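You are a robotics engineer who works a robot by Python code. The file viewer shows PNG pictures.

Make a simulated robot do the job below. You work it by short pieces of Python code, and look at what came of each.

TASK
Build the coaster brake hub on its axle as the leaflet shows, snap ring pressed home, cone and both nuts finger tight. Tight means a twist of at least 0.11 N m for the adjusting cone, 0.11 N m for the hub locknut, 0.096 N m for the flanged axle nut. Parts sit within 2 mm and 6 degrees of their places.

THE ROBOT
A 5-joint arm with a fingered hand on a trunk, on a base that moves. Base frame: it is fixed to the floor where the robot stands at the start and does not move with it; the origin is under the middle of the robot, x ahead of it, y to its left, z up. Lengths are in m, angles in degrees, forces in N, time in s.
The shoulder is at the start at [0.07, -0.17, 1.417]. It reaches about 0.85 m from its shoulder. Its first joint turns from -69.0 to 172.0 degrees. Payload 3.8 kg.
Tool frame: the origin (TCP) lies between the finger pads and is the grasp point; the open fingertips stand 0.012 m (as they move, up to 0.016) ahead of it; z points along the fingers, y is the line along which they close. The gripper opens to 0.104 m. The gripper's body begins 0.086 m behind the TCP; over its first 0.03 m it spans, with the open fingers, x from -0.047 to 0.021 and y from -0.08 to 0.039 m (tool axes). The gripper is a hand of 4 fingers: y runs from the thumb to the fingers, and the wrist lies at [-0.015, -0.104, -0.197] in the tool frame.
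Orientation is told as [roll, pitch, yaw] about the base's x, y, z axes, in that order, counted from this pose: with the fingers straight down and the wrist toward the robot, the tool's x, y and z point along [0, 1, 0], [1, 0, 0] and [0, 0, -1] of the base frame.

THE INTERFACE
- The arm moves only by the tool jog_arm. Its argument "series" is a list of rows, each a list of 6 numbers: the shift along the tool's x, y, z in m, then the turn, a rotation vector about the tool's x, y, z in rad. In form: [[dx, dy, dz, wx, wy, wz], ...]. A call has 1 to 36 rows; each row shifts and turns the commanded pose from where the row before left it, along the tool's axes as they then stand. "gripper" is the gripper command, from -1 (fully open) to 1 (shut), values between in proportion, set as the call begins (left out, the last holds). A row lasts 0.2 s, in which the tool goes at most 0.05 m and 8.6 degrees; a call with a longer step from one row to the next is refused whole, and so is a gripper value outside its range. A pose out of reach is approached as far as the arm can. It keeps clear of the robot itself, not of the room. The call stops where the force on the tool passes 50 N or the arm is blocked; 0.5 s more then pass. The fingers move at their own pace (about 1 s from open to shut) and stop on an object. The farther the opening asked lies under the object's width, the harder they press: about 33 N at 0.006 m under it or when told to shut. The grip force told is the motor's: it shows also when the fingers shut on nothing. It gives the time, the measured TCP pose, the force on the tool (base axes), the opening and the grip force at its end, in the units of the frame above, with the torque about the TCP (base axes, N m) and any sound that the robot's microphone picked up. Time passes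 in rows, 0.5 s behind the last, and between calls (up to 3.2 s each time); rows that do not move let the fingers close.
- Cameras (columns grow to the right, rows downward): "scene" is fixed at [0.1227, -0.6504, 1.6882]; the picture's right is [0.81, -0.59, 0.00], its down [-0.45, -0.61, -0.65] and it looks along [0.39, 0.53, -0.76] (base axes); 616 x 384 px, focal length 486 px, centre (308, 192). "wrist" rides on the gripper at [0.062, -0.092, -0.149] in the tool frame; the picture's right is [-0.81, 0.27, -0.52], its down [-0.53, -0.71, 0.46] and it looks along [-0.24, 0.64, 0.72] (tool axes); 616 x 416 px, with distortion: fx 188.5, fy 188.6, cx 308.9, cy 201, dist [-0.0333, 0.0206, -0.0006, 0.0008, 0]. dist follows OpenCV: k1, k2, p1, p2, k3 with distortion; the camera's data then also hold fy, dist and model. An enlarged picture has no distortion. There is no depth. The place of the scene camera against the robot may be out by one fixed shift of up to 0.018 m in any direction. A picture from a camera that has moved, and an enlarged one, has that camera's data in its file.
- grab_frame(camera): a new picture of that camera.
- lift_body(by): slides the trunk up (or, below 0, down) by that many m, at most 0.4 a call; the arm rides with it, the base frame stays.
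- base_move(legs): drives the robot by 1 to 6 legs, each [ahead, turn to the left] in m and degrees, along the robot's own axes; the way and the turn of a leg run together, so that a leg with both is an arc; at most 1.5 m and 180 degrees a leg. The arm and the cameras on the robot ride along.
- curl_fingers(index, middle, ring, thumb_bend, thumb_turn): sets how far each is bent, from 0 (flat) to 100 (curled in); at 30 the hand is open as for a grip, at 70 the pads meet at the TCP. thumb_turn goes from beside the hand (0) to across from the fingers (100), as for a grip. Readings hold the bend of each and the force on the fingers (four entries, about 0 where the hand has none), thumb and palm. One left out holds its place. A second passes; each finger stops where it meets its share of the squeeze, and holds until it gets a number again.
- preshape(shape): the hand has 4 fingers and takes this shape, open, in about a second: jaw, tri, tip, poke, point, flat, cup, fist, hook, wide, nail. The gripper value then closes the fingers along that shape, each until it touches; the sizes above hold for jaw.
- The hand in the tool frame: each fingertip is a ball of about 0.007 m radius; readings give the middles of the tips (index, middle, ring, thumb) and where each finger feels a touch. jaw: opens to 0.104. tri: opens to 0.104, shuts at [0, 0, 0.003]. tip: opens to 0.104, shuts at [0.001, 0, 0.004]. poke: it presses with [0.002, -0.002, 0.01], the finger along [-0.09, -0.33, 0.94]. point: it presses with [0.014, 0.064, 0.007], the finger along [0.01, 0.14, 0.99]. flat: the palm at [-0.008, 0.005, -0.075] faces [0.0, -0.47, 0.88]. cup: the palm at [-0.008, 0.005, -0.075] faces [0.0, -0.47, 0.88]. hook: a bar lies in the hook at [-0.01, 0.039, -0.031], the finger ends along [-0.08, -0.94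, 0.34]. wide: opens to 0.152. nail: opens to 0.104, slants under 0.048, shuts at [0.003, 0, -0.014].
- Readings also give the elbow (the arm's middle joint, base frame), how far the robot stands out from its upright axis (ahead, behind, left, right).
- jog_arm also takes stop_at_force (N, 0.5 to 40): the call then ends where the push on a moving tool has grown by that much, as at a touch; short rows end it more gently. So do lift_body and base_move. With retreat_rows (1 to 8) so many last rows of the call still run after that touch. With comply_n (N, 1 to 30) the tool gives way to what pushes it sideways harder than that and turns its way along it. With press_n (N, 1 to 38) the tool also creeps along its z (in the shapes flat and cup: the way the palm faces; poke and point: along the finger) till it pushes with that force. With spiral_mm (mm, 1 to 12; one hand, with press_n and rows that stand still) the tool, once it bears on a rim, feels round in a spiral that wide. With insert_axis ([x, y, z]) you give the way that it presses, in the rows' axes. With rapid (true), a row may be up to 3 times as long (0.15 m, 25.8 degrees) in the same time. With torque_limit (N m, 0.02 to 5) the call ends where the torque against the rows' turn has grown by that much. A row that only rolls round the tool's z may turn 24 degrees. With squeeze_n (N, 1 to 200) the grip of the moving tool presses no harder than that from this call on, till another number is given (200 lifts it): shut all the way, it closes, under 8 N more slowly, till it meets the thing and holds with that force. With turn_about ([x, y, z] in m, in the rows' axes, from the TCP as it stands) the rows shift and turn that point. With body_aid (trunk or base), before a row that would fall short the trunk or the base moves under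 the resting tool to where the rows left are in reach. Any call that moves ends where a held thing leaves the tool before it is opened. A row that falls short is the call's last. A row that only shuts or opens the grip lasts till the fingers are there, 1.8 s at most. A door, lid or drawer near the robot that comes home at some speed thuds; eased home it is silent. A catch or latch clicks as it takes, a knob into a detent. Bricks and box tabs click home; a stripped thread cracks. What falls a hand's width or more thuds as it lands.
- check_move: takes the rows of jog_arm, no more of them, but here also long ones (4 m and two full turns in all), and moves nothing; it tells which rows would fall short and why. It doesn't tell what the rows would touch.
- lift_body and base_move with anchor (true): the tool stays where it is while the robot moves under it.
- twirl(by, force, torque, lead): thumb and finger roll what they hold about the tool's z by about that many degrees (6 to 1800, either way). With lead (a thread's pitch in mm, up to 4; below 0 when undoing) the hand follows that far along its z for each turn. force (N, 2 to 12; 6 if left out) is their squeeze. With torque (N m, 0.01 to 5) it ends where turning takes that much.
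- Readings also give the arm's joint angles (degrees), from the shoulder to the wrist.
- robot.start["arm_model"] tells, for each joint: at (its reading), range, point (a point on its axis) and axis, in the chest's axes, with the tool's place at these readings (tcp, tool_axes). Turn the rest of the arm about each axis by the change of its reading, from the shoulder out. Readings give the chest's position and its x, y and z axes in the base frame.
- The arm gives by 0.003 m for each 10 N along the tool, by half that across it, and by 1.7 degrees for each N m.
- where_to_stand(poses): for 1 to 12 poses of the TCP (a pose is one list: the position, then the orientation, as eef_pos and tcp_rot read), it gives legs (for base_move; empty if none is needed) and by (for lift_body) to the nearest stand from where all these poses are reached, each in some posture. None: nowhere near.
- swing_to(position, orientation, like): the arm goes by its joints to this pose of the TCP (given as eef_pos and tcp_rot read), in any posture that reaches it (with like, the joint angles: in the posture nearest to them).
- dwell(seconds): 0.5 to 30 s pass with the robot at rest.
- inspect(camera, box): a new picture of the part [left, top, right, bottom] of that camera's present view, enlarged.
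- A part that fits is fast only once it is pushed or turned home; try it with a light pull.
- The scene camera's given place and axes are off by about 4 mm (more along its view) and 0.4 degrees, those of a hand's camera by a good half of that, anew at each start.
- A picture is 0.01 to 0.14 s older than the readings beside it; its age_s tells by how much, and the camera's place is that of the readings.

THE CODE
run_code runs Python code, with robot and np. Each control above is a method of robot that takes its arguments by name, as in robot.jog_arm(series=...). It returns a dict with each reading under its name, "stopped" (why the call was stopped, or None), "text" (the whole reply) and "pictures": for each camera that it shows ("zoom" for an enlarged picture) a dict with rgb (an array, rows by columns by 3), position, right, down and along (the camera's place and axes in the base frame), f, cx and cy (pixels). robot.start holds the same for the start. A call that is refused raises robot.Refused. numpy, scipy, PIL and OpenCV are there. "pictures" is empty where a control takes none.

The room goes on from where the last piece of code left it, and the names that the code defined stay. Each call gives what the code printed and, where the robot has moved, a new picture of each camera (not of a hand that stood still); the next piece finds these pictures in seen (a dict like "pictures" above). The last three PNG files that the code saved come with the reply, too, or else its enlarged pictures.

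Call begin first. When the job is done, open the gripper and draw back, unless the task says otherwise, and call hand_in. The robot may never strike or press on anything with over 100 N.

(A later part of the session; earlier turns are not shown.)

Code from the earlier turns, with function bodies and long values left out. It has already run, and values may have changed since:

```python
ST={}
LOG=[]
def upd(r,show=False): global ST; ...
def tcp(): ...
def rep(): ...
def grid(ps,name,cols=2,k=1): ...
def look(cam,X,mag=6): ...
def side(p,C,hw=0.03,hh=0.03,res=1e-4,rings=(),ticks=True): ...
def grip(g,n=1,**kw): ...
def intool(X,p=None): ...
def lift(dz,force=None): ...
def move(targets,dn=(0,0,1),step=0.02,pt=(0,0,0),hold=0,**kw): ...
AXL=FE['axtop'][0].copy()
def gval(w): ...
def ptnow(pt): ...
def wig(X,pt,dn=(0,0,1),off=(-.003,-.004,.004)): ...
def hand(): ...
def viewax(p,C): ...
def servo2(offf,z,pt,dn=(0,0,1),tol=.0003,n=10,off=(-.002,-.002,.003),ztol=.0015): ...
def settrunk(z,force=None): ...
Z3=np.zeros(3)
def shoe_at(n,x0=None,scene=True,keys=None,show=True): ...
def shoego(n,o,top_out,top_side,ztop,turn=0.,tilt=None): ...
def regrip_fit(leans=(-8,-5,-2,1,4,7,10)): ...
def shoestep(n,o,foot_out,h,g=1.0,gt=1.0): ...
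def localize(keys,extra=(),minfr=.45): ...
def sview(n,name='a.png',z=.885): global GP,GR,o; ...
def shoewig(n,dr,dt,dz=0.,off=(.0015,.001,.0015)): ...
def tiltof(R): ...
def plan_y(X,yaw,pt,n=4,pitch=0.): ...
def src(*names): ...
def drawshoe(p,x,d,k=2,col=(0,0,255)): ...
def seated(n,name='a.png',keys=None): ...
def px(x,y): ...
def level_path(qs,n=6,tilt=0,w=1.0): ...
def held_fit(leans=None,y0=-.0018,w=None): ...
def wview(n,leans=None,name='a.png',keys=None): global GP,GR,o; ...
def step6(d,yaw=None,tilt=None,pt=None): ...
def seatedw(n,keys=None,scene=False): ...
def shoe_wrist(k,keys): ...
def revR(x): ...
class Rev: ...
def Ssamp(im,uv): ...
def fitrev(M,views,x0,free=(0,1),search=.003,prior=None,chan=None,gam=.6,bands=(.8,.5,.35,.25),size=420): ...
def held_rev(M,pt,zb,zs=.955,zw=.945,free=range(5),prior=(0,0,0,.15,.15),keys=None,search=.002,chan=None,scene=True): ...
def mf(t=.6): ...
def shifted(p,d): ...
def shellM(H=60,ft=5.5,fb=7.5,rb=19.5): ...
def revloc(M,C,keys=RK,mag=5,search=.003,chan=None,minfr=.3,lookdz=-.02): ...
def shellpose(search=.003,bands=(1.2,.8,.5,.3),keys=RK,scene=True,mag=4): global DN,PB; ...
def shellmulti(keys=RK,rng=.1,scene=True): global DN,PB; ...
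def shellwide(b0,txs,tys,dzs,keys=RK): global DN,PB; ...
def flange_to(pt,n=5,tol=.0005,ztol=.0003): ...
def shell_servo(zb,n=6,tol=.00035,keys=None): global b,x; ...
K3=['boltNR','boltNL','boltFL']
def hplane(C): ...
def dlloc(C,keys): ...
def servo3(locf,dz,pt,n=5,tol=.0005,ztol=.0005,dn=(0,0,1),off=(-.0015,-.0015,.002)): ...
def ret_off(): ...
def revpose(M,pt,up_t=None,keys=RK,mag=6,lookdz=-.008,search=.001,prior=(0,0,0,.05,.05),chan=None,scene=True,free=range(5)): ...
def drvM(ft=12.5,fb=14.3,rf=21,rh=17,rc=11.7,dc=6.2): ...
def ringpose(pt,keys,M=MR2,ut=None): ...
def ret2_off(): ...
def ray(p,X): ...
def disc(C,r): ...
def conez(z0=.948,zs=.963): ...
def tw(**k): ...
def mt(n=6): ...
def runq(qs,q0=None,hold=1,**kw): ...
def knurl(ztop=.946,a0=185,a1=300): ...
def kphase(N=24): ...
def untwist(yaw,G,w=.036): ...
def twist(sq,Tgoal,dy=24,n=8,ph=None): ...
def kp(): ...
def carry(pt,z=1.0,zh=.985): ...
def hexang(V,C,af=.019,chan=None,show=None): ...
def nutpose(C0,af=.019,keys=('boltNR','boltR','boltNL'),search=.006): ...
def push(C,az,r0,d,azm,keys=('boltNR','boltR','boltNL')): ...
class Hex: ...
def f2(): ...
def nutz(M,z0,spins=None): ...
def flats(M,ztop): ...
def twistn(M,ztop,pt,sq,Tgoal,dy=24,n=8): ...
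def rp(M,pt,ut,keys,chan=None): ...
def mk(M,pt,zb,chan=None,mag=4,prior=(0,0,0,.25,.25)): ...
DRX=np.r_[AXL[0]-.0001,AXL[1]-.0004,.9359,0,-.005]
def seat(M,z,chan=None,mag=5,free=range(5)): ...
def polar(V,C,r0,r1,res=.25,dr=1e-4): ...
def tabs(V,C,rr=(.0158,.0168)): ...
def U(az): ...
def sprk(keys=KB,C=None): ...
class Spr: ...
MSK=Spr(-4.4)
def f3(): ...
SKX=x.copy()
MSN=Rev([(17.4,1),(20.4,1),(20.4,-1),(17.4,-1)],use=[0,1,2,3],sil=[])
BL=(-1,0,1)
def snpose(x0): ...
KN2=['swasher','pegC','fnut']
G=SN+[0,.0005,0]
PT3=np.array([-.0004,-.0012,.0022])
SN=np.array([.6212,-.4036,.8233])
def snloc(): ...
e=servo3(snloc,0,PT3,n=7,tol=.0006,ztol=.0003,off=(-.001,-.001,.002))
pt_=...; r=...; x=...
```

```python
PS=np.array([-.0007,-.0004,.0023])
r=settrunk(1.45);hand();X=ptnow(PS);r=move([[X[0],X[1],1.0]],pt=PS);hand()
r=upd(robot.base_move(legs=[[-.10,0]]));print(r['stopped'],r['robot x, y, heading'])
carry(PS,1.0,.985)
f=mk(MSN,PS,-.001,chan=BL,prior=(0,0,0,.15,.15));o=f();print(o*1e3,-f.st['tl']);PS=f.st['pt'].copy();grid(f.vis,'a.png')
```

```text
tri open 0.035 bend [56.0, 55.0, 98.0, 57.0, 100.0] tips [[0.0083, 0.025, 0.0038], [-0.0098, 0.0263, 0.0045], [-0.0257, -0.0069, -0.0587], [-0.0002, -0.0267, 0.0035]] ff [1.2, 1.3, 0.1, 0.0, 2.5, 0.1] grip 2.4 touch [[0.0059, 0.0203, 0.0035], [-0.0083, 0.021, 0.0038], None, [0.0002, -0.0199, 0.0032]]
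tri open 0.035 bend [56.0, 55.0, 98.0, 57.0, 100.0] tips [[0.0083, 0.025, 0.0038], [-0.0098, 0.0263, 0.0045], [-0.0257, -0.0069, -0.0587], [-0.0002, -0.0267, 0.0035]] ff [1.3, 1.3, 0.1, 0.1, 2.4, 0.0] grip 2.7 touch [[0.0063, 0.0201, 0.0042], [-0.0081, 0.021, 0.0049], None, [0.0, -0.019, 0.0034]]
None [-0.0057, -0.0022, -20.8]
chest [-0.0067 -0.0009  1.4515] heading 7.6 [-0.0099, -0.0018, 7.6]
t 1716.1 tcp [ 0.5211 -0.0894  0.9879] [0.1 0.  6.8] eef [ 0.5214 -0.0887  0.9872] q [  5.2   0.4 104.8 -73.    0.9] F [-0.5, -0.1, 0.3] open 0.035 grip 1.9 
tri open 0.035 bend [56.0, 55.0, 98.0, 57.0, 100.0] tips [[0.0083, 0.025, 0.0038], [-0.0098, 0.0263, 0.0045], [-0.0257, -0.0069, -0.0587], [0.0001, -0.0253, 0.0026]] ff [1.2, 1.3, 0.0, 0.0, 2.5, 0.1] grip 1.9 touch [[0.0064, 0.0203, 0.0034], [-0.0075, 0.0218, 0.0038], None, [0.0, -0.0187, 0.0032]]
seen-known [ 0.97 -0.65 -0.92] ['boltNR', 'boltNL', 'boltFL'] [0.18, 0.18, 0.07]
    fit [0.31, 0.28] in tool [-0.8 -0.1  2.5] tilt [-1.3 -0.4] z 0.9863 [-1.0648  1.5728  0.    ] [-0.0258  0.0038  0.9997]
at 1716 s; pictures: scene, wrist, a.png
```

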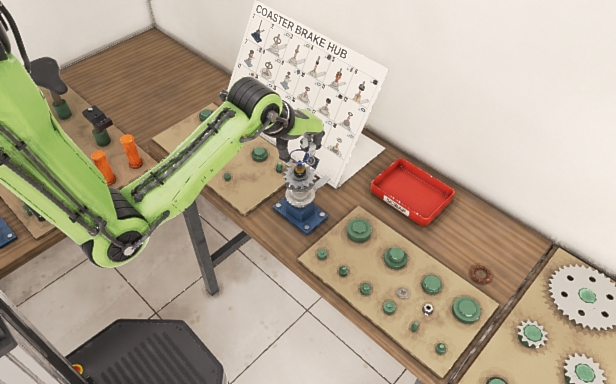

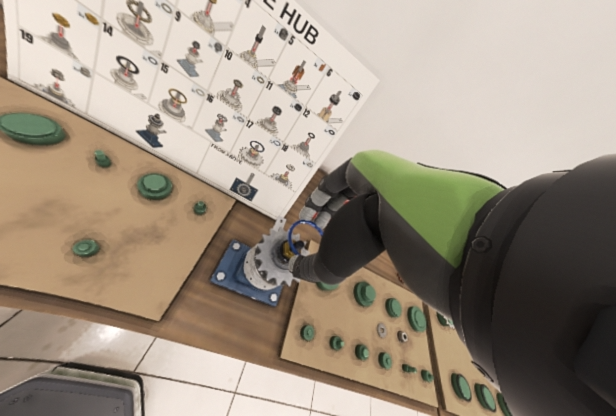

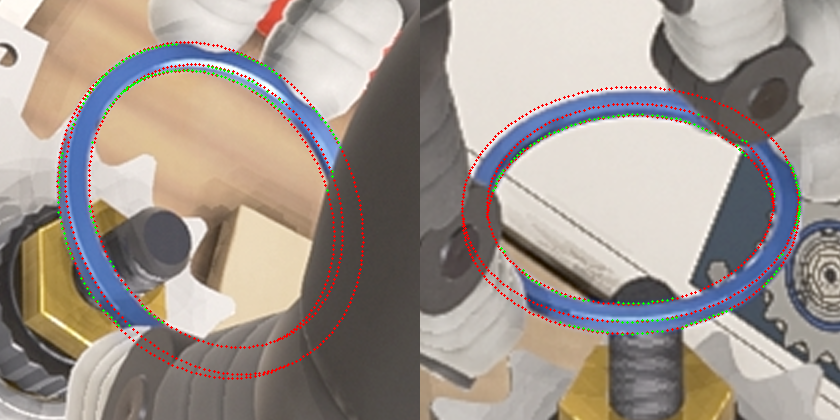

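```python
MSN=Rev([(17.4,.8),(20.3,.8),(20.3,-.8),(17.4,-.8)],use=[0,1,2,3],sil=[]);f=mk(MSN,PS,-.001,chan=BL,prior=(0,0,0,.3,.3))
dn=np.array([-.02,0,1.]);dn/=np.linalg.norm(dn)
o=servo2(f,.98,PS,dn=dn,tol=.0008,n=3)
r=lift(.945-f.x[2],2.5);print(r['stopped']);hand()
o=servo2(f,ptnow(PS)[2],PS,dn=dn,tol=.00025,n=8,off=(-.001,-.001,.002))
r=lift(.9415-f.x[2],2.5);print(r['stopped']);hand();print(f()*1e3)
grid(f.vis+[v[0] for v in f.V],'a.png')
```

```text
seen-known [ 1.02 -0.68 -1.1 ] ['boltNR', 'boltNL', 'boltFL'] [0.17, 0.18, 0.09]
    fit [0.4, 0.32] in tool [-0.9  0.3  3.1] tilt [-2.1 -0.8] z 0.9859   off [-0.73  1.5 ] z 0.9853
seen-known [ 0.12 -0.84 -2.01] ['boltNR', 'boltNL', 'boltFL'] [0.13, 0.13, 0.05]
    fit [0.27, 0.33] in tool [-0.9  0.3  3.6] tilt [ 0.2 -0.3] z 0.9812   off [ 0.14 -0.31] z 0.9803
None
tri open 0.035 bend [56.0, 55.0, 98.0, 57.0, 100.0] tips [[0.0083, 0.025, 0.0038], [-0.0098, 0.0263, 0.0045], [-0.0257, -0.0069, -0.0587], [0.0001, -0.0253, 0.0026]] ff [1.2, 1.3, 0.0, 0.0, 2.3, 0.0] grip 2.4 touch [[0.0062, 0.02, 0.004], [-0.0084, 0.0204, 0.0033], None, [0.0001, -0.0187, 0.0033]]
seen-known [ 0.77 -0.05 -2.  ] ['boltNR', 'boltNL', 'boltFL'] [0.08, 0.06, 0.01]
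    fit [0.28, 0.33] in tool [-0.9  0.2  3.3] tilt [ 0.1 -0.8] z 0.9444   off [ 0.18 -0.34] z 0.9432
seen-known [ 0.8   0.62 -2.25] ['boltNR', 'boltNL', 'boltFL'] [0.05, 0.05, 0.02]
    fit [0.3, 0.3] in tool [-0.9  0.2  3.2] tilt [ 0.3 -1. ] z 0.9448   off [0.67 0.04] z 0.9433
seen-known [ 0.74  0.26 -2.14] ['boltNR', 'boltNL', 'boltFL'] [0.05, 0.09, 0.04]
    fit [0.31, 0.34] in tool [-0.8  0.2  3.2] tilt [ 0.1 -1.1] z 0.9446   off [-0.11  0.12] z 0.9431
None
tri open 0.035 bend [56.0, 55.0, 98.0, 57.0, 100.0] tips [[0.0083, 0.025, 0.0038], [-0.0098, 0.0263, 0.0045], [-0.0257, -0.0069, -0.0587], [0.0001, -0.0253, 0.0026]] ff [1.2, 1.4, 0.0, 0.0, 2.4, 0.0] grip 1.8 touch [[0.0057, 0.0206, 0.0039], [-0.0081, 0.0224, 0.0042], None, [0.0001, -0.019, 0.0026]]
seen-known [-0.82  0.37 -1.89] ['boltNR', 'boltNL', 'boltFL'] [0.12, 0.1, 0.09]
    fit [0.3, 0.35] in tool [-0.9  0.3  3.2] tilt [-0.2 -0.7] z 0.9418 [ 0.2782 -0.1805  0.    ]
at 1722 s; pictures: scene, wrist, a.png
```

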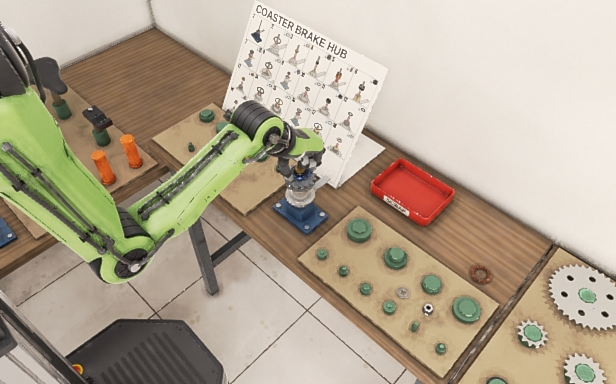

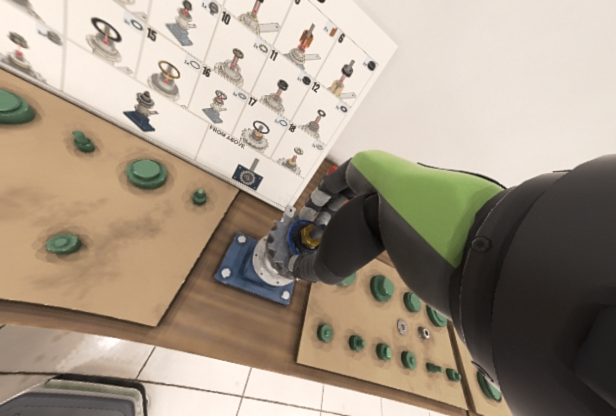

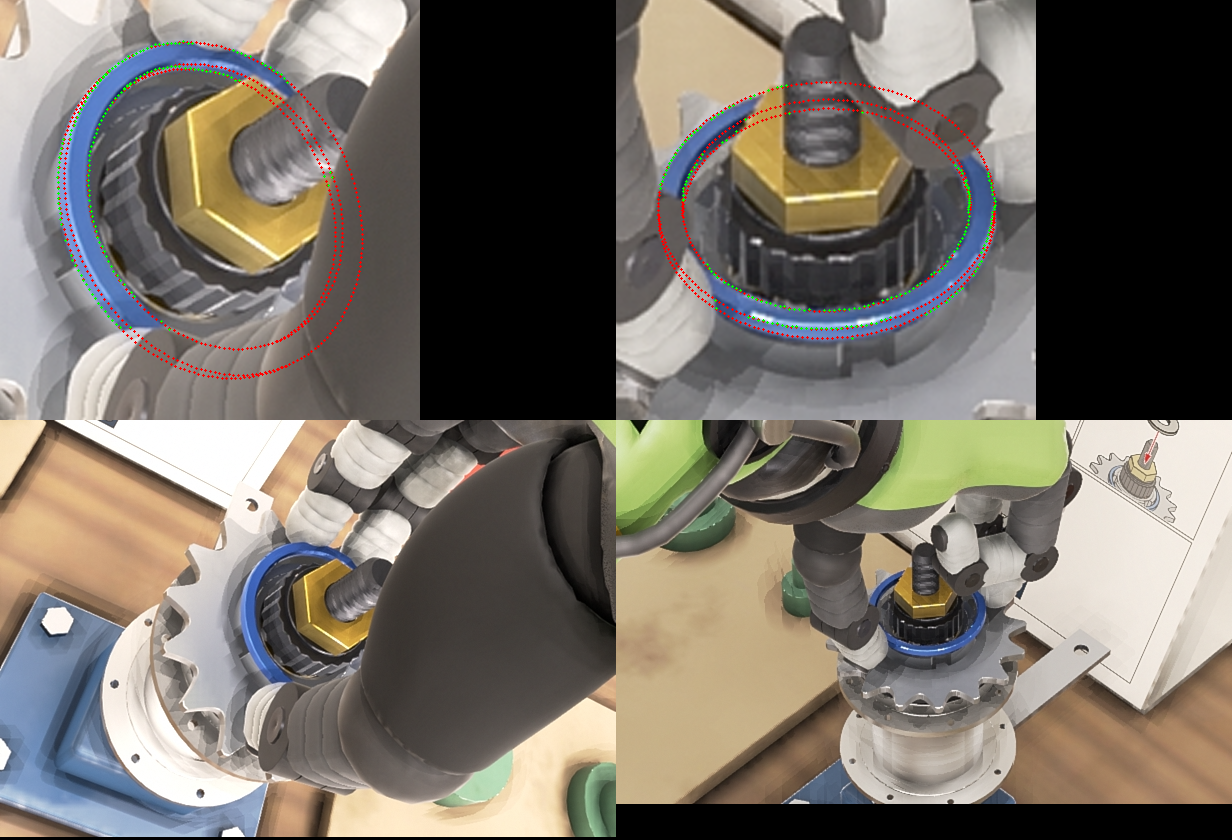

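```python
r=lift(-.0016,2.5);print(r['stopped']);hand();print(f()*1e3)
r=grip(gval(.05),3);print({k:v for k,v in r.items() if 'sound' in k or 'hear' in k});hand()
r=lift(.06,3)
x=seat(MSN,.936,chan=BL)
x2=fitrev(MSN,seat.V,np.r_[DRX[:2],.933,0,0],free=range(5),search=.001,prior=(0,0,0,.1,.1),chan=BL);print(fitrev.fr,x2)
```

```text
None
tri open 0.035 bend [56.0, 55.0, 98.0, 57.0, 100.0] tips [[0.0083, 0.025, 0.0038], [-0.0098, 0.0263, 0.0045], [-0.0257, -0.0069, -0.0587], [0.0001, -0.0253, 0.0026]] ff [1.2, 1.3, 0.0, 0.0, 2.4, 0.0] grip 2.8 touch [[0.0054, 0.02, 0.0042], [-0.007, 0.0213, 0.0033], None, [0.0004, -0.0192, 0.0027]]
seen-known [ 0.43 -0.05 -2.16] ['boltNR', 'boltNL', 'boltFL'] [0.1, 0.12, 0.04]
    fit [0.29, 0.33] in tool [-0.9  0.3  3.2] tilt [-0.6 -0.6] z 0.9399 [ 0.027  -0.3725  0.    ]
{}
tri open 0.0494 bend [50.0, 51.0, 95.0, 52.0, 100.0] tips [[0.0082, 0.032, 0.0056], [-0.0087, 0.0315, 0.0035], [-0.025, -0.0067, -0.0553], [0.0013, -0.0339, 0.0023]] ff [0.0, 0.1, 0.0, 0.1, 0.0, 0.1] grip 0.0 touch None
seen-known [-0.05  0.22 -2.26] ['boltNR', 'boltNL', 'boltFL'] [0.07, 0.12, 0.05]
[0.35, 0.14] [-1.22  0.09] 0.9358 [ 0.6 -3.3]
[0.38, 0.45] [ 0.5212 -0.0912  0.9323  0.0094 -0.02  ]
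at 1729 s; pictures: scene, wrist, a.png
```

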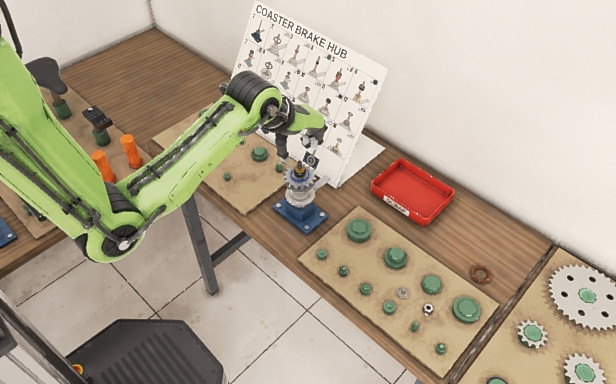

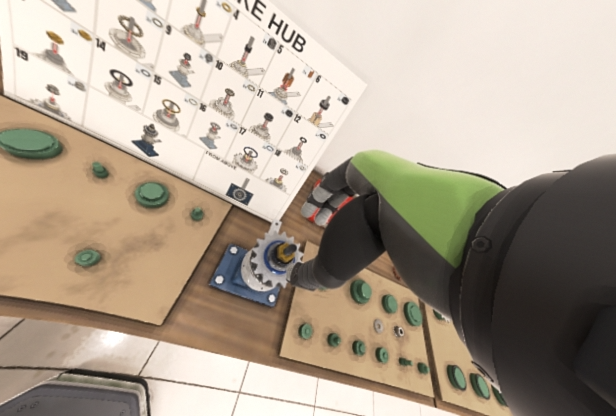

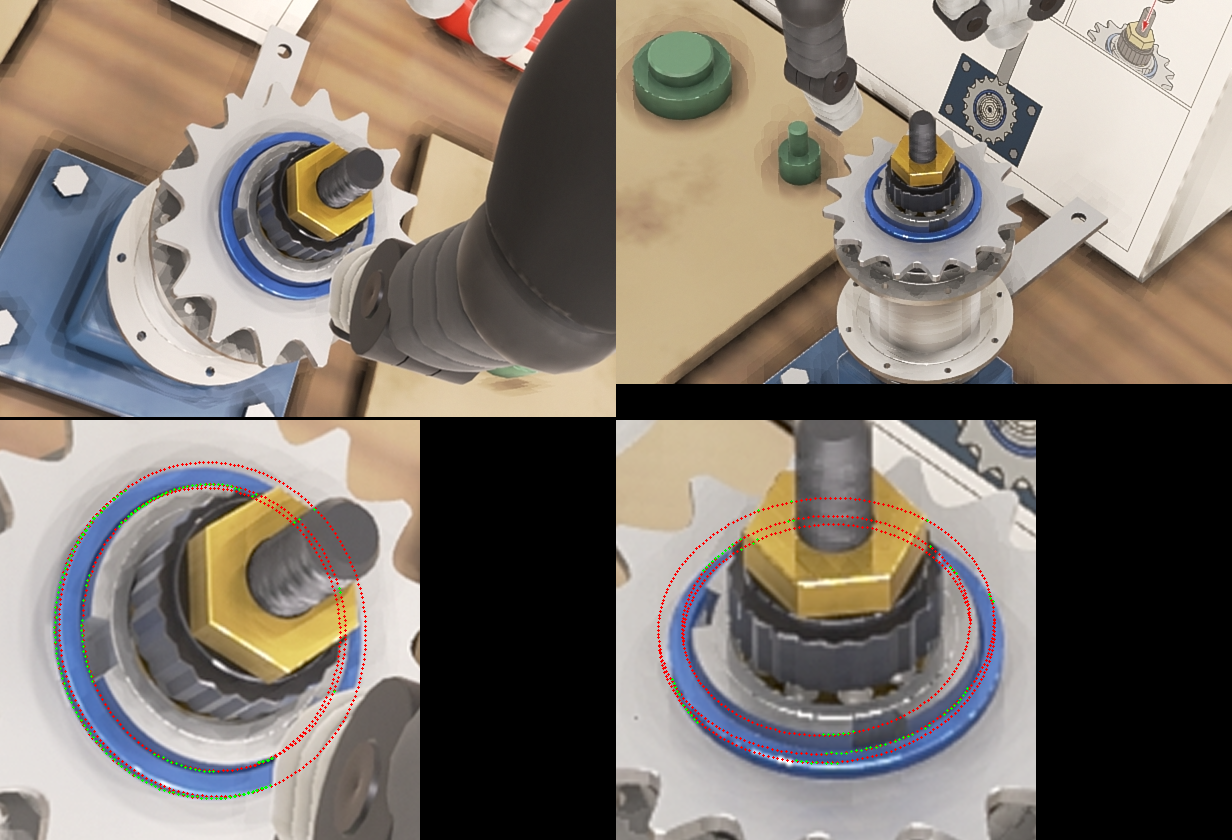

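```python
def ringz(n=3):
    out=[]
    for i in range(n):
        dl=localize(K3);C=np.r_[DRX[:2],.932];V=[(look('wrist',C,4),dl),(look('scene',C),Z3)]
        xs=fitrev(MSK,V,SKX,free=range(5),search=0,prior=(0,0,0,.1,.1));a=fitrev.fr
        x=fitrev(MSN,V,np.r_[DRX[:2],.9325,0,0],free=range(5),search=.0006,prior=(0,0,0,.1,.1),chan=BL,bands=(1.2,.8,.5,.3))
        print('   sprocket',a,round(xs[2],5),'ring',fitrev.fr,((x[:2]-AXL[:2])*1e3).round(2),round(x[2],5),np.degrees(x[3:]).round(1),'over',round((x[2]-xs[2])*1e3,2));out.append(x)
    ringz.V=V;ringz.vis=fitrev.vis;return np.mean(out,0)
x=ringz(2);s=ringz.V[1][0];d_,e_=viewax(s,x[:3]);w=shifted(*ringz.V[0]);d2,e2=viewax(w,x[:3])
RS0=[side(s,x[:3]-.0203*d_,.014,.008,4e-5),side(w,x[:3]-.0203*d2,.014,.008,4e-5)]
grid(RS0+ringz.vis,'a.png')
```

```text
seen-known [-0.05  0.22 -2.28] ['boltNR', 'boltNL', 'boltFL'] [0.09, 0.14, 0.05]
   sprocket [0.45, 0.44] 0.93092 ring [0.38, 0.42] [-0.22 -0.51] 0.93243 [ 0.6 -1. ] over 1.51
seen-known [-0.03  0.22 -2.32] ['boltNR', 'boltNL', 'boltFL'] [0.08, 0.12, 0.05]
   sprocket [0.45, 0.44] 0.93092 ring [0.37, 0.44] [-0.22 -0.51] 0.93241 [ 0.6 -1.1] over 1.49
at 1729 s; pictures: a.png
```

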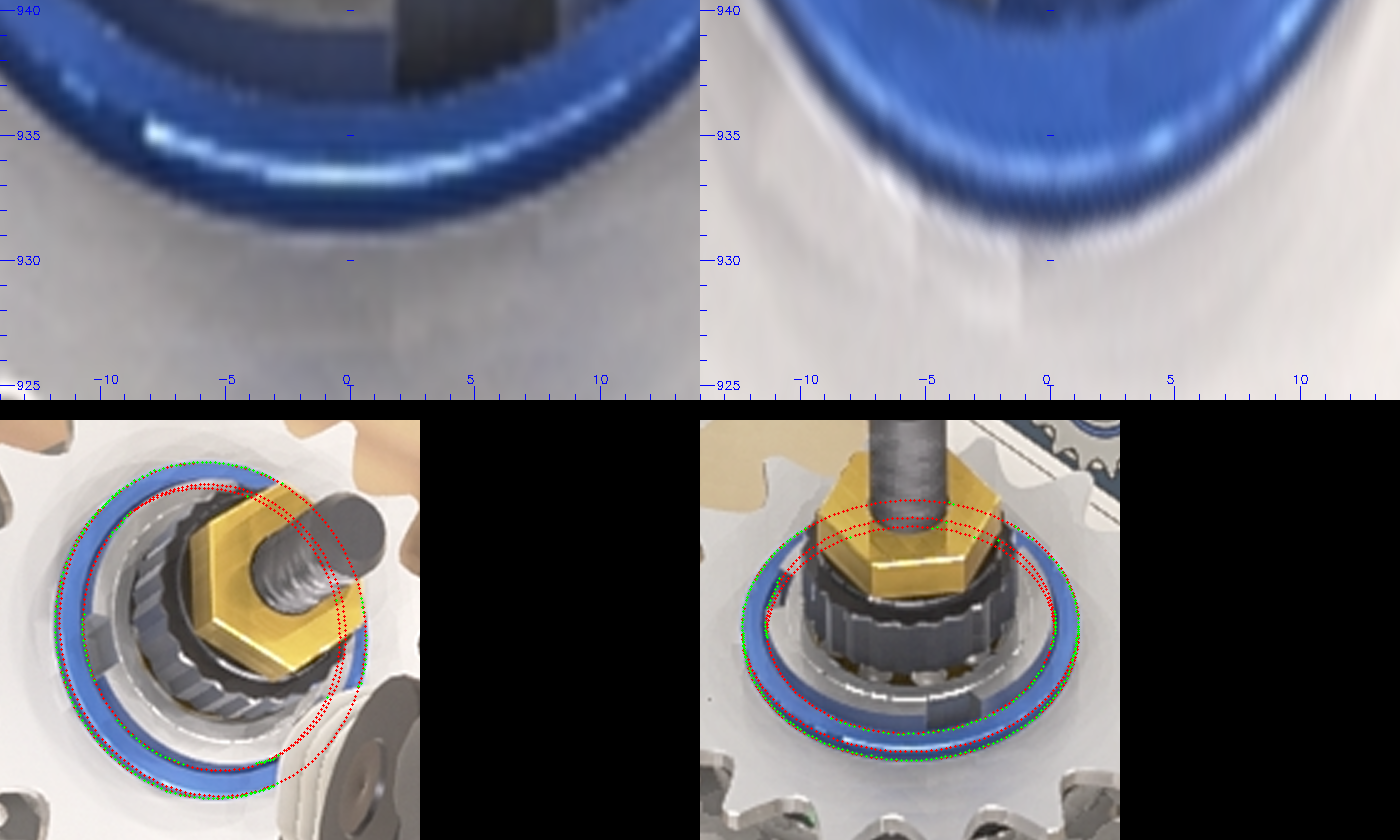

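```python
ks=set(k for l in LOG for k in l);print(ks)
for l in LOG:
    t=l.get('text','')
    for wd in ('click','crack','thud','sound','heard'):
        if wd in t: print(l['time'],[ln for ln in t.split('\n') if wd in ln]);break
r=lift(.01);upd(robot.preshape(shape='nail'));grip(gval(.031),2,squeeze_n=5);hand()
dn13=np.array([-.2,0,.98]);dn13/=np.linalg.norm(dn13)
PP=np.array([.0045,-.001,-.0068]);RT=np.r_[x[:2],.9338]
dl=localize(K3);move([np.r_[AXL[:2],.995]+dl],dn13,pt=PP,hold=1)
e=servo3(dlloc(RT,K3),.05,PP,n=3,tol=.0006,ztol=.002,dn=dn13)
r=lift(-.042,2.5);print(r['stopped']);hand()
e=servo3(dlloc(RT,K3),.007,PP,n=4,tol=.0004,ztol=.001,dn=dn13,off=(-.001,-.001,.002));hand()
grid([look('wrist',RT,4),look('scene',RT,6)],'a.png')
```

```text
{'stopped in row 8', 'stopped in row 2', 'chest position', 'chest axes', 'time', 'text', 'mean force', 'stopped in row 16', 'finger forces', "joints allow a turn about the tool's z of", 'ft_force', 'joint angles', 'elbow', 'stands out', 'shape', 'trunk travel left (down, up)', 'fingers rolled', 'ft_torque', 'touch', 'out of reach, approached as far as the arm can', 'stopped', 'robot x, y, heading', 'stopped in row 10', 'strokes', 'tcp_rot', 'eef_pos', 'grip_force', 'bend', 'fingertips', 'opening'}
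nail open 0.031 bend [70.0, 93.0, 95.0, 50.0, 100.0] tips [[0.0021, 0.0225, -0.0138], [-0.0095, -0.0034, -0.0471], [-0.0252, -0.0066, -0.0549], [0.0018, -0.023, -0.015]] ff [0.0, 0.0, 0.0, 0.0, 0.1, 0.0] grip 0.1 touch None
seen-known [ 0.2  -1.   -1.47] ['boltNR', 'boltNL', 'boltFL'] [0.15, 0.11, 0.04]
seen-known [ 0.76 -0.54 -1.15] ['boltNR', 'boltNL', 'boltFL'] [0.1, 0.07, 0.07]
   err [  0.4   -1.24 -11.72]
seen-known [ 0.19 -1.04 -1.31] ['boltNR', 'boltNL', 'boltFL'] [0.13, 0.06, 0.13]
   err [-0.7   0.82  1.57]
seen-known [-0.08  0.   -1.12] ['boltNL', 'boltFL'] [0.06, 0.07]
   err [-0.64  0.31 -0.15]
seen-known [ 0.44  0.08 -0.47] ['boltNL', 'boltFL'] [0.05, 0.06]
   err [-0.03 -0.35 -0.33]
None
nail open 0.031 bend [70.0, 93.0, 95.0, 50.0, 100.0] tips [[0.0021, 0.0225, -0.0138], [-0.0095, -0.0034, -0.0471], [-0.0252, -0.0066, -0.0549], [0.0018, -0.023, -0.015]] ff [0.1, 0.0, 0.0, 0.0, 0.0, 0.0] grip 0.0 touch None
seen-known [-0.61  0.46 -0.86] ['boltNL', 'boltFL'] [0.01, 0.02]
   err [ 0.07 -0.48 -1.31]
seen-known [-0.51  1.19 -0.9 ] ['boltNL', 'boltFL'] [0.01, 0.0]
   err [ 0.03  0.24 -0.31]
nail open 0.031 bend [70.0, 93.0, 95.0, 50.0, 100.0] tips [[0.0021, 0.0225, -0.0138], [-0.0095, -0.0034, -0.0471], [-0.0252, -0.0066, -0.0549], [0.0018, -0.023, -0.015]] ff [0.1, 0.0, 0.0, 0.0, 0.0, 0.0] grip 0.1 touch None
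at 1741 s; pictures: scene, wrist, a.png
```

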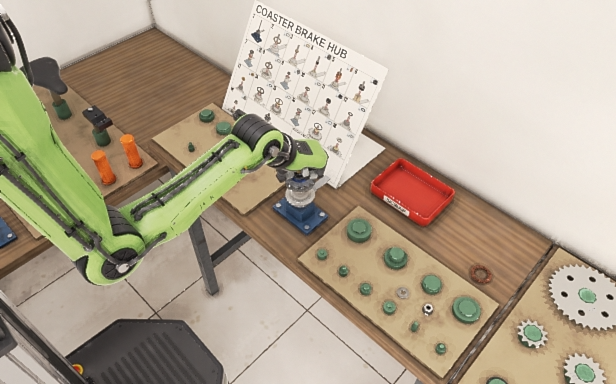

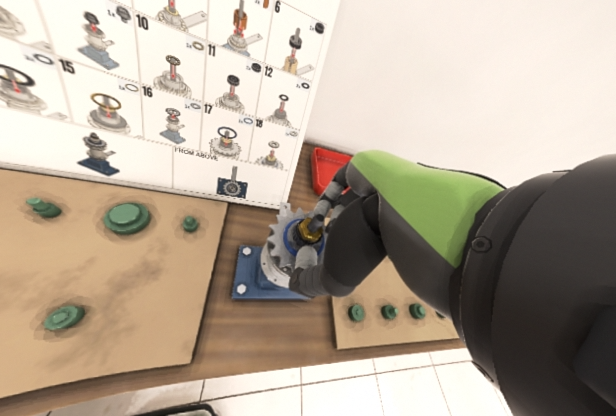

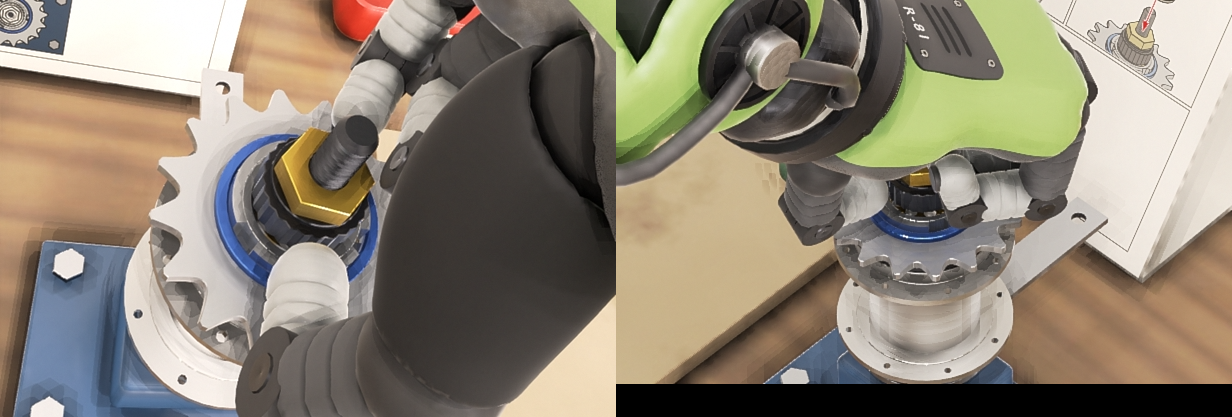

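```python
def touches(dl):
    t,R=tcp();o=[]
    for p in ST.get('touch') or []:
        if p is None: o.append(None);continue
        W=t+R@np.array(p)-dl;d=W[:2]-RT[:2];o.append((round(np.hypot(*d)*1e3,1),round(np.degrees(np.arctan2(d[1],d[0]))),round(W[2],4)))
    print('   touches (r,az,z)',o,ST['finger forces'])
def extra(r):
    t=r['text'];return t[t.index('chest axes'):].split('\n')[1:]
r=lift(-.012,2.5);print(r['stopped']);dl=localize(K3);touches(dl)
r=upd(robot.jog_arm(series=[[0]*6]*6,press_n=6,insert_axis=[float(v) for v in dn13]));print(r.get('mean force'),extra(r));dl=localize(K3);touches(dl);hand()
grid([look('wrist',RT,4),look('scene',RT,6)],'a.png')
```

```text
the force on the tool changed by as much as was asked; the commanded pose is now the measured one
seen-known [ 1.73  0.21 -0.61] ['boltNL', 'boltFL'] [0.04, 0.02]
   touches (r,az,z) [None, None, None, (np.float64(19.3), -169, np.float64(0.9337))] [0.0, 0.1, 0.0, 0.0, 1.0, 0.0]
[-0.49, 0.07, 4.87] []
seen-known [-0.08  1.37 -0.99] ['boltNL', 'boltFL'] [0.02, 0.03]
   touches (r,az,z) [(np.float64(19.6), -32, np.float64(0.9334)), None, None, (np.float64(19.6), -171, np.float64(0.9327))] [2.6, 0.0, 0.1, 0.1, 3.6, 0.0]
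nail open 0.0316 bend [70.0, 93.0, 95.0, 50.0, 100.0] tips [[0.0021, 0.0225, -0.0138], [-0.0095, -0.0034, -0.0471], [-0.0252, -0.0066, -0.0549], [0.0018, -0.023, -0.015]] ff [2.6, 0.0, 0.1, 0.1, 3.6, 0.0] grip 0.1 touch [[-0.0024, 0.0169, -0.0082], None, None, [-0.0016, -0.0198, -0.0074]]
at 1744 s; pictures: scene, wrist, a.png
```

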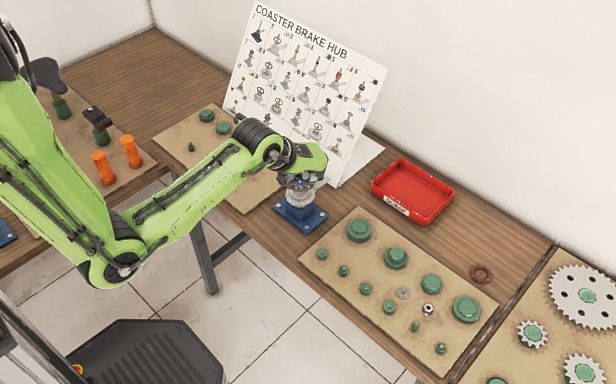

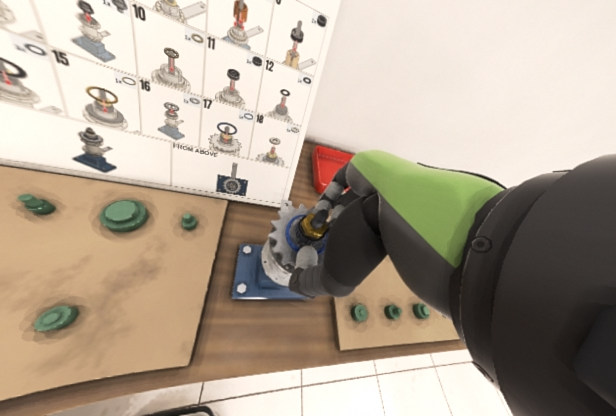

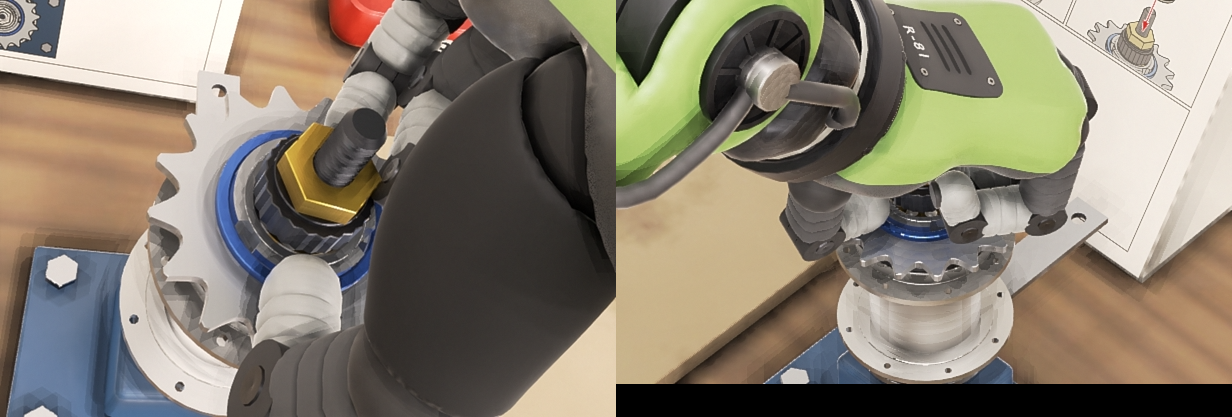

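```python
for F_ in (11,17,25):
    r=upd(robot.jog_arm(series=[[0]*6]*8,press_n=F_,insert_axis=[float(v) for v in dn13]));ex=extra(r);print(F_,r.get('mean force'),r['ft_force'],ex,r['stopped'],round(ptnow(PP)[2],4));dl=localize(K3);touches(dl)
    if ex or r['stopped']: print(r['text']);break
grid([look('wrist',RT,4),look('scene',RT,6)],'a.png')
```

```text
11 [-1.75, -0.03, 10.75] [-2.1, 0.2, 10.8] [] None 0.9337
seen-known [1.09 0.91 0.03] ['boltNL', 'boltFL'] [0.11, 0.11]
   touches (r,az,z) [(np.float64(20.2), -31, np.float64(0.9332)), None, None, (np.float64(18.4), -169, np.float64(0.9339))] [3.9, 0.0, 0.0, 0.1, 7.5, 0.0]
17 [-3.08, -0.29, 15.99] [-4.3, -0.4, 18.2] [] None 0.9331
seen-known [ 0.4   0.18 -0.2 ] ['boltNL', 'boltFL'] [0.06, 0.05]
   touches (r,az,z) [(np.float64(21.0), -33, np.float64(0.9332)), None, None, (np.float64(18.8), -169, np.float64(0.9329))] [6.1, 0.2, 0.0, 0.0, 12.0, 0.0]
25 [-4.61, -1.29, 23.93] [-4.1, -0.6, 24.5] [] None 0.9316
seen-known [-0.8  -0.9  -1.13] ['boltNL', 'boltFL'] [0.04, 0.05]
   touches (r,az,z) [(np.float64(20.4), -27, np.float64(0.9332)), None, None, (np.float64(19.2), -169, np.float64(0.9316))] [8.8, 0.4, 0.0, 0.1, 15.7, 0.0]
at 1750 s; pictures: scene, wrist, a.png
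```

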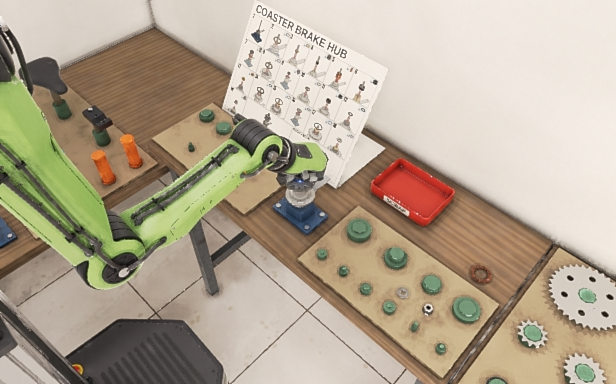

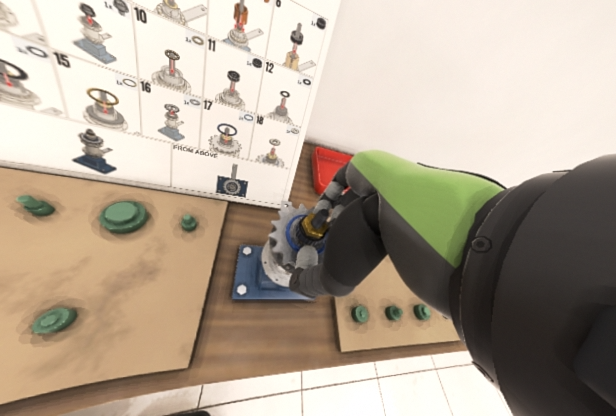

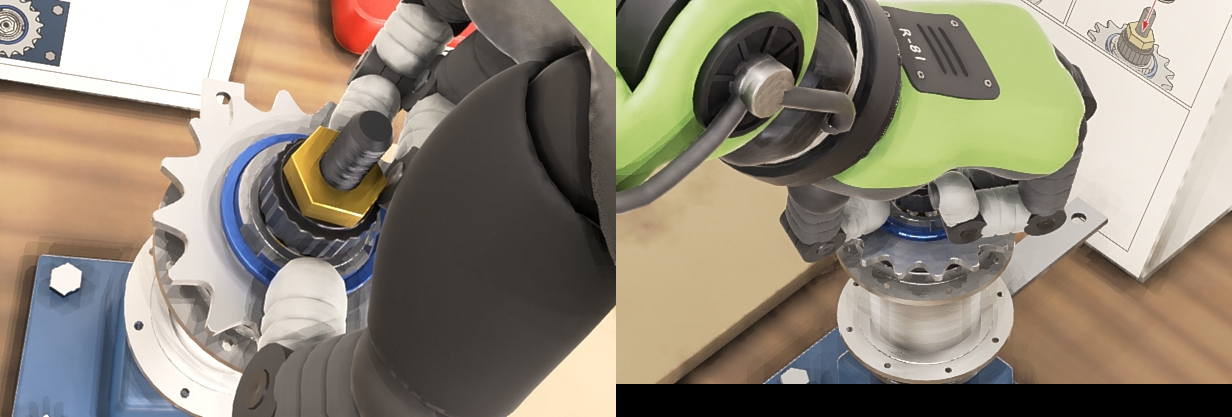

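```python
r=upd(robot.jog_arm(series=[[0]*6]*6,press_n=3,insert_axis=[float(v) for v in dn13]));print(r.get('mean force'),extra(r))
r=lift(.06);move([np.r_[AXL[:2],1.0]],pt=PP,hold=1)
x=ringz(2);s=ringz.V[1][0];w=shifted(*ringz.V[0]);d2,e2=viewax(w,RT);x0_=np.r_[RT[:2],.93242]
grid(RS0+[side(s,x0_-.0203*d_,.014,.008,4e-5),side(w,x0_-.0203*d2,.014,.008,4e-5)],'a.png')
```

```text
[-0.39, -0.52, 7.42] []
seen-known [ 0.96  0.44 -0.58] ['boltNR', 'boltNL', 'boltFL'] [0.16, 0.18, 0.09]
   sprocket [0.37, 0.42] 0.93049 ring [0.39, 0.42] [-0.36 -0.13] 0.9329 [ 0.2 -1.4] over 2.42
seen-known [ 0.96  0.45 -0.55] ['boltNR', 'boltNL', 'boltFL'] [0.15, 0.19, 0.08]
   sprocket [0.37, 0.42] 0.93048 ring [0.38, 0.41] [-0.37 -0.12] 0.9329 [ 0.2 -1.4] over 2.42
at 1754 s; pictures: scene, wrist, a.png
```

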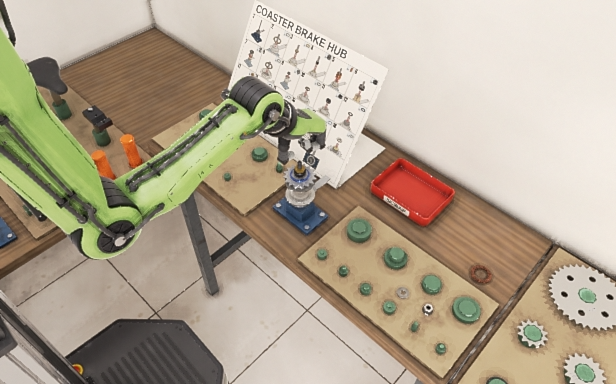

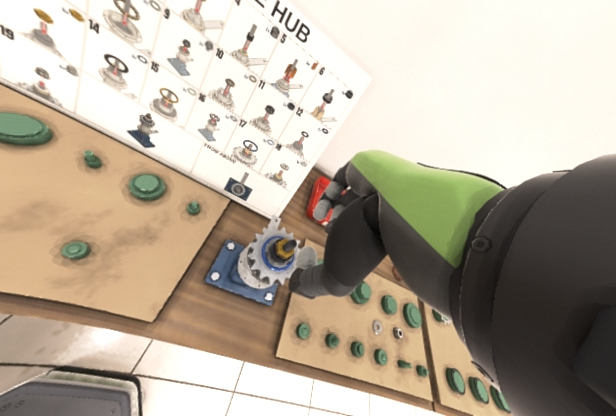

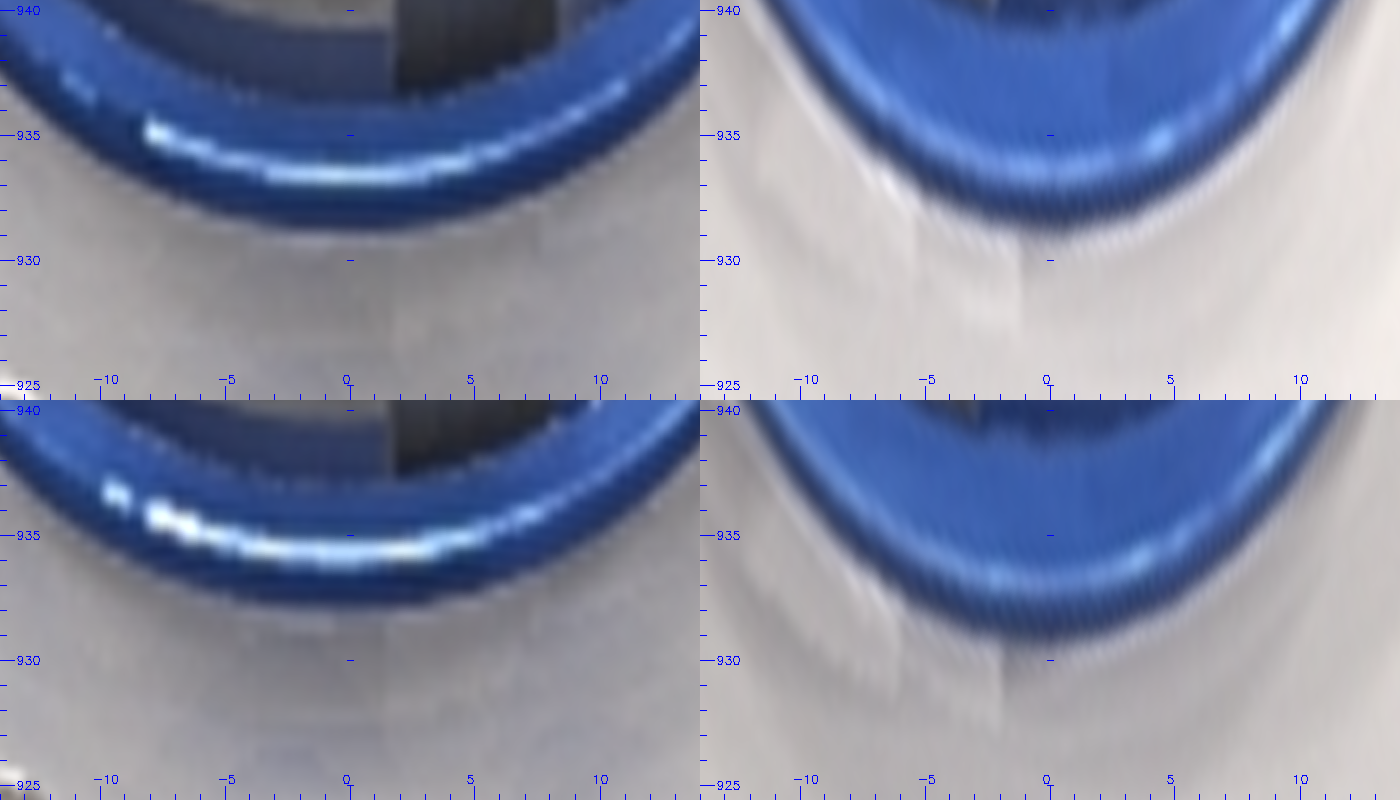

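```python
RT=np.r_[x[:2],.9338];grip(gval(.045),2,squeeze_n=5);hand()
PP2=np.array([.003,-.001,-.007])
dl=localize(K3);move([np.r_[RT[:2],.985]+dl],dn13,pt=PP2,hold=1)
e=servo3(dlloc(RT,K3),.05,PP2,n=2,tol=.0007,ztol=.002,dn=dn13)
r=lift(-.044,2.5);print(r['stopped']);hand()
e=servo3(dlloc(RT,K3),.005,PP2,n=3,tol=.0005,ztol=.001,dn=dn13,off=(-.001,-.001,.002))
r=lift(-.012,2.5);print(r['stopped']);dl=localize(K3);touches(dl)
r=grip(1,3,squeeze_n=5);dl=localize(K3);touches(dl);hand();F0=mf();print(F0)
for i in range(3):
    r=lift(.001);print(mf(),r['stopped'],round(ptnow(PP2)[2],4));dl=localize(K3);touches(dl)
    if r['stopped'] or ST['mean force'][2]<-2.2: break
C=np.r_[RT[:2],.9329];V=[(look('wrist',C,4),dl),(look('scene',C),Z3)]
xx=fitrev(MSN,V,np.r_[C,0,0],free=range(5),search=.0006,prior=(0,0,0,.1,.1),chan=BL,bands=(1.5,1.2,.8,.5,.3));print(fitrev.fr,xx)
grid([V[0][0],V[1][0]],'a.png')
```

```text
nail open 0.045 bend [62.0, 93.0, 95.0, 40.0, 100.0] tips [[0.0011, 0.0292, -0.0142], [-0.0095, -0.0034, -0.0471], [-0.0252, -0.0066, -0.0549], [0.0008, -0.0305, -0.0148]] ff [0.0, 0.0, 0.0, 0.1, 0.0, 0.0] grip 0.2 touch None
seen-known [ 0.31  0.56 -0.64] ['boltNR', 'boltNL', 'boltFL'] [0.18, 0.15, 0.07]
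seen-known [ 0.05  1.03 -0.64] ['boltNL', 'boltFL'] [0.03, 0.03]
   err [-0.05 -0.07 -0.67]
None
nail open 0.045 bend [62.0, 93.0, 95.0, 40.0, 100.0] tips [[0.0011, 0.0292, -0.0142], [-0.0095, -0.0034, -0.0471], [-0.0252, -0.0066, -0.0549], [0.0008, -0.0305, -0.0148]] ff [0.0, 0.0, 0.0, 0.1, 0.0, 0.0] grip 0.0 touch None
seen-known [-0.38 -0.11  0.14] ['boltNL', 'boltFL'] [0.06, 0.06]
   err [-0.31 -0.09 -2.39]
seen-known [-0.55  1.02  0.56] ['boltNL', 'boltFL'] [0.06, 0.07]
   err [-0.17 -0.18 -0.44]
the force on the tool changed by as much as was asked; the commanded pose is now the measured one
seen-known [ 0.6   0.91 -0.35] ['boltNL', 'boltFL'] [0.08, 0.07]
   touches (r,az,z) [None, (np.float64(11.7), -85, np.float64(0.9529)), None, None] [0.0, 1.2, 0.0, 0.0, 0.1, 0.0]
seen-known [ 0.88  0.75 -0.64] ['boltNL', 'boltFL'] [0.05, 0.05]
   touches (r,az,z) [(np.float64(14.6), -13, np.float64(0.9422)), None, None, (np.float64(11.5), 173, np.float64(0.9442))] [3.4, 0.0, 0.0, 0.0, 2.6, 0.0]
nail open 0.0201 bend [72.0, 97.0, 99.0, 50.0, 100.0] tips [[0.0021, 0.0175, -0.0132], [-0.0091, -0.0037, -0.0532], [-0.0246, -0.0054, -0.0613], [0.0024, -0.019, -0.0148]] ff [3.4, 0.0, 0.0, 0.0, 2.6, 0.0] grip 3.1 touch [[0.0033, 0.013, -0.0127], None, None, [0.0036, -0.0131, -0.0147]]
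[ 0.73 -0.95  0.2 ]
[ 0.34 -0.81 -0.35] None 0.9373
seen-known [-0.54 -0.28 -0.44] ['boltNL', 'boltFL'] [0.06, 0.05]
   touches (r,az,z) [(np.float64(14.6), -18, np.float64(0.9425)), None, None, (np.float64(11.6), -179, np.float64(0.9452))] [3.1, 0.0, 0.1, 0.0, 2.8, 0.0]
[ 0.64 -0.66 -1.49] None 0.9374
seen-known [-0.84 -0.53 -0.53] ['boltNL', 'boltFL'] [0.06, 0.06]
   touches (r,az,z) [(np.float64(14.8), -12, np.float64(0.943)), None, None, (np.float64(11.5), -178, np.float64(0.9454))] [3.4, 0.0, 0.1, 0.0, 2.6, 0.0]
[ 1.89 -1.38 -2.09] None 0.9382
seen-known [ 0.1   0.63 -0.57] ['boltNL', 'boltFL'] [0.05, 0.06]
   touches (r,az,z) [(np.float64(13.7), -15, np.float64(0.9452)), None, None, (np.float64(11.0), 178, np.float64(0.9458))] [5.3, 0.0, 0.1, 0.0, 3.0, 0.1]
[0.28, 0.19] [ 0.5211 -0.0908  0.9329  0.014  -0.0204]
at 1767 s; pictures: scene, wrist, a.png
```

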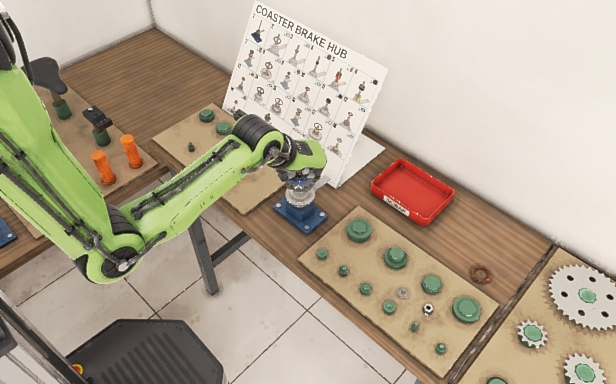

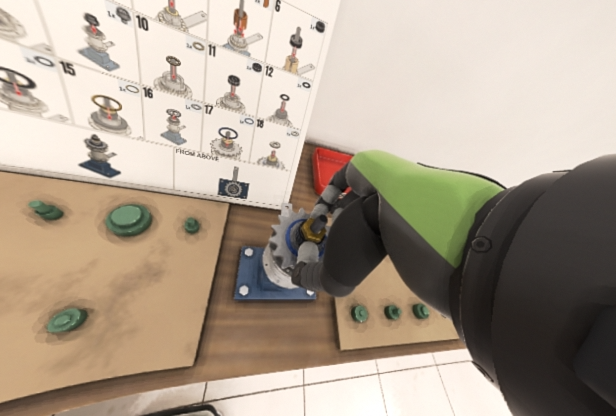

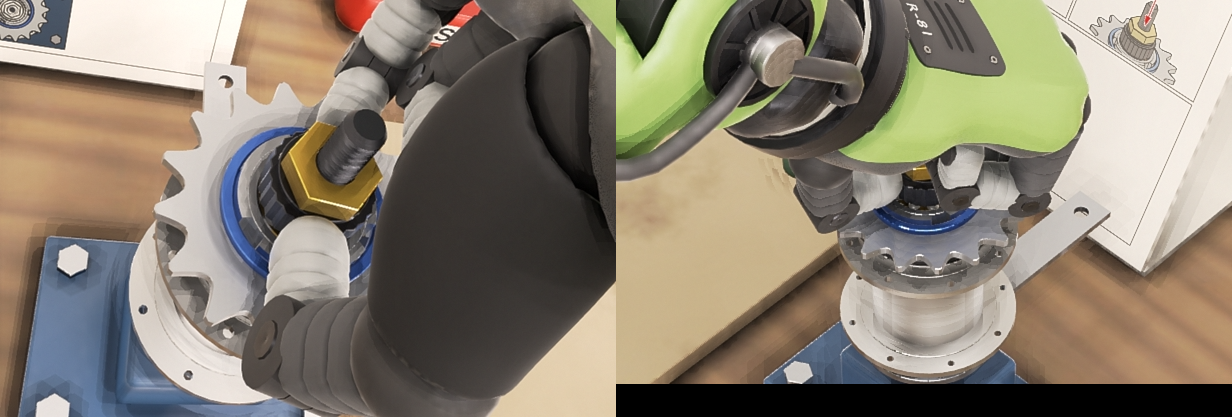

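```python
rep();hand()
r=grip(gval(.040),3);rep();hand()
x=ringz(1)
grid([ringz.V[0][0],ringz.V[1][0]]+ringz.vis,'a.png')
print(intool(AXL),intool(np.r_[AXL[:2],.9329]))
```

```text
t 1767.2 tcp [ 0.5227 -0.0919  0.9308] [ 11.9   0.2 -10.4] eef [ 0.5243 -0.0922  0.9303] q [  2.1   2.   97.1 -60.8  22.6] F [1.89, -1.38, -2.09] open 0.0195 grip 4.8 
nail open 0.0195 bend [72.0, 99.0, 100.0, 50.0, 100.0] tips [[0.0028, 0.0168, -0.0127], [-0.0091, -0.003, -0.0571], [-0.0253, -0.0042, -0.0638], [0.0024, -0.019, -0.0148]] ff [5.3, 0.0, 0.1, 0.0, 3.0, 0.1] grip 4.8 touch [[0.0032, 0.0117, -0.0135], None, None, [0.0028, -0.0128, -0.0141]]
t 1768.8 tcp [ 0.5218 -0.0919  0.9317] [ 11.7   0.1 -10.3] eef [ 0.5222 -0.0916  0.9306] q [  2.1   2.1  97.1 -60.8  22.5] F [0.46, -0.47, -0.19] open 0.04 grip 0.1 
nail open 0.04 bend [64.0, 93.0, 95.0, 43.0, 100.0] tips [[0.002, 0.0276, -0.0126], [-0.0087, -0.0039, -0.0475], [-0.0257, -0.0069, -0.0563], [0.0004, -0.0282, -0.0151]] ff [0.0, 0.0, 0.0, 0.1, 0.0, 0.1] grip 0.1 touch None
seen-known [-0.38  0.23 -0.62] ['boltNL', 'boltFL'] [0.09, 0.09]
   sprocket [0.3, 0.24] 0.93026 ring [0.28, 0.19] [-0.11  0.16] 0.93274 [ 1.1 -1.5] over 2.48
[ 0.0091 -0.0007 -0.0386] [ 0.0013 -0.0007 -0.001 ]
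at 1769 s; pictures: scene, wrist, a.png
```

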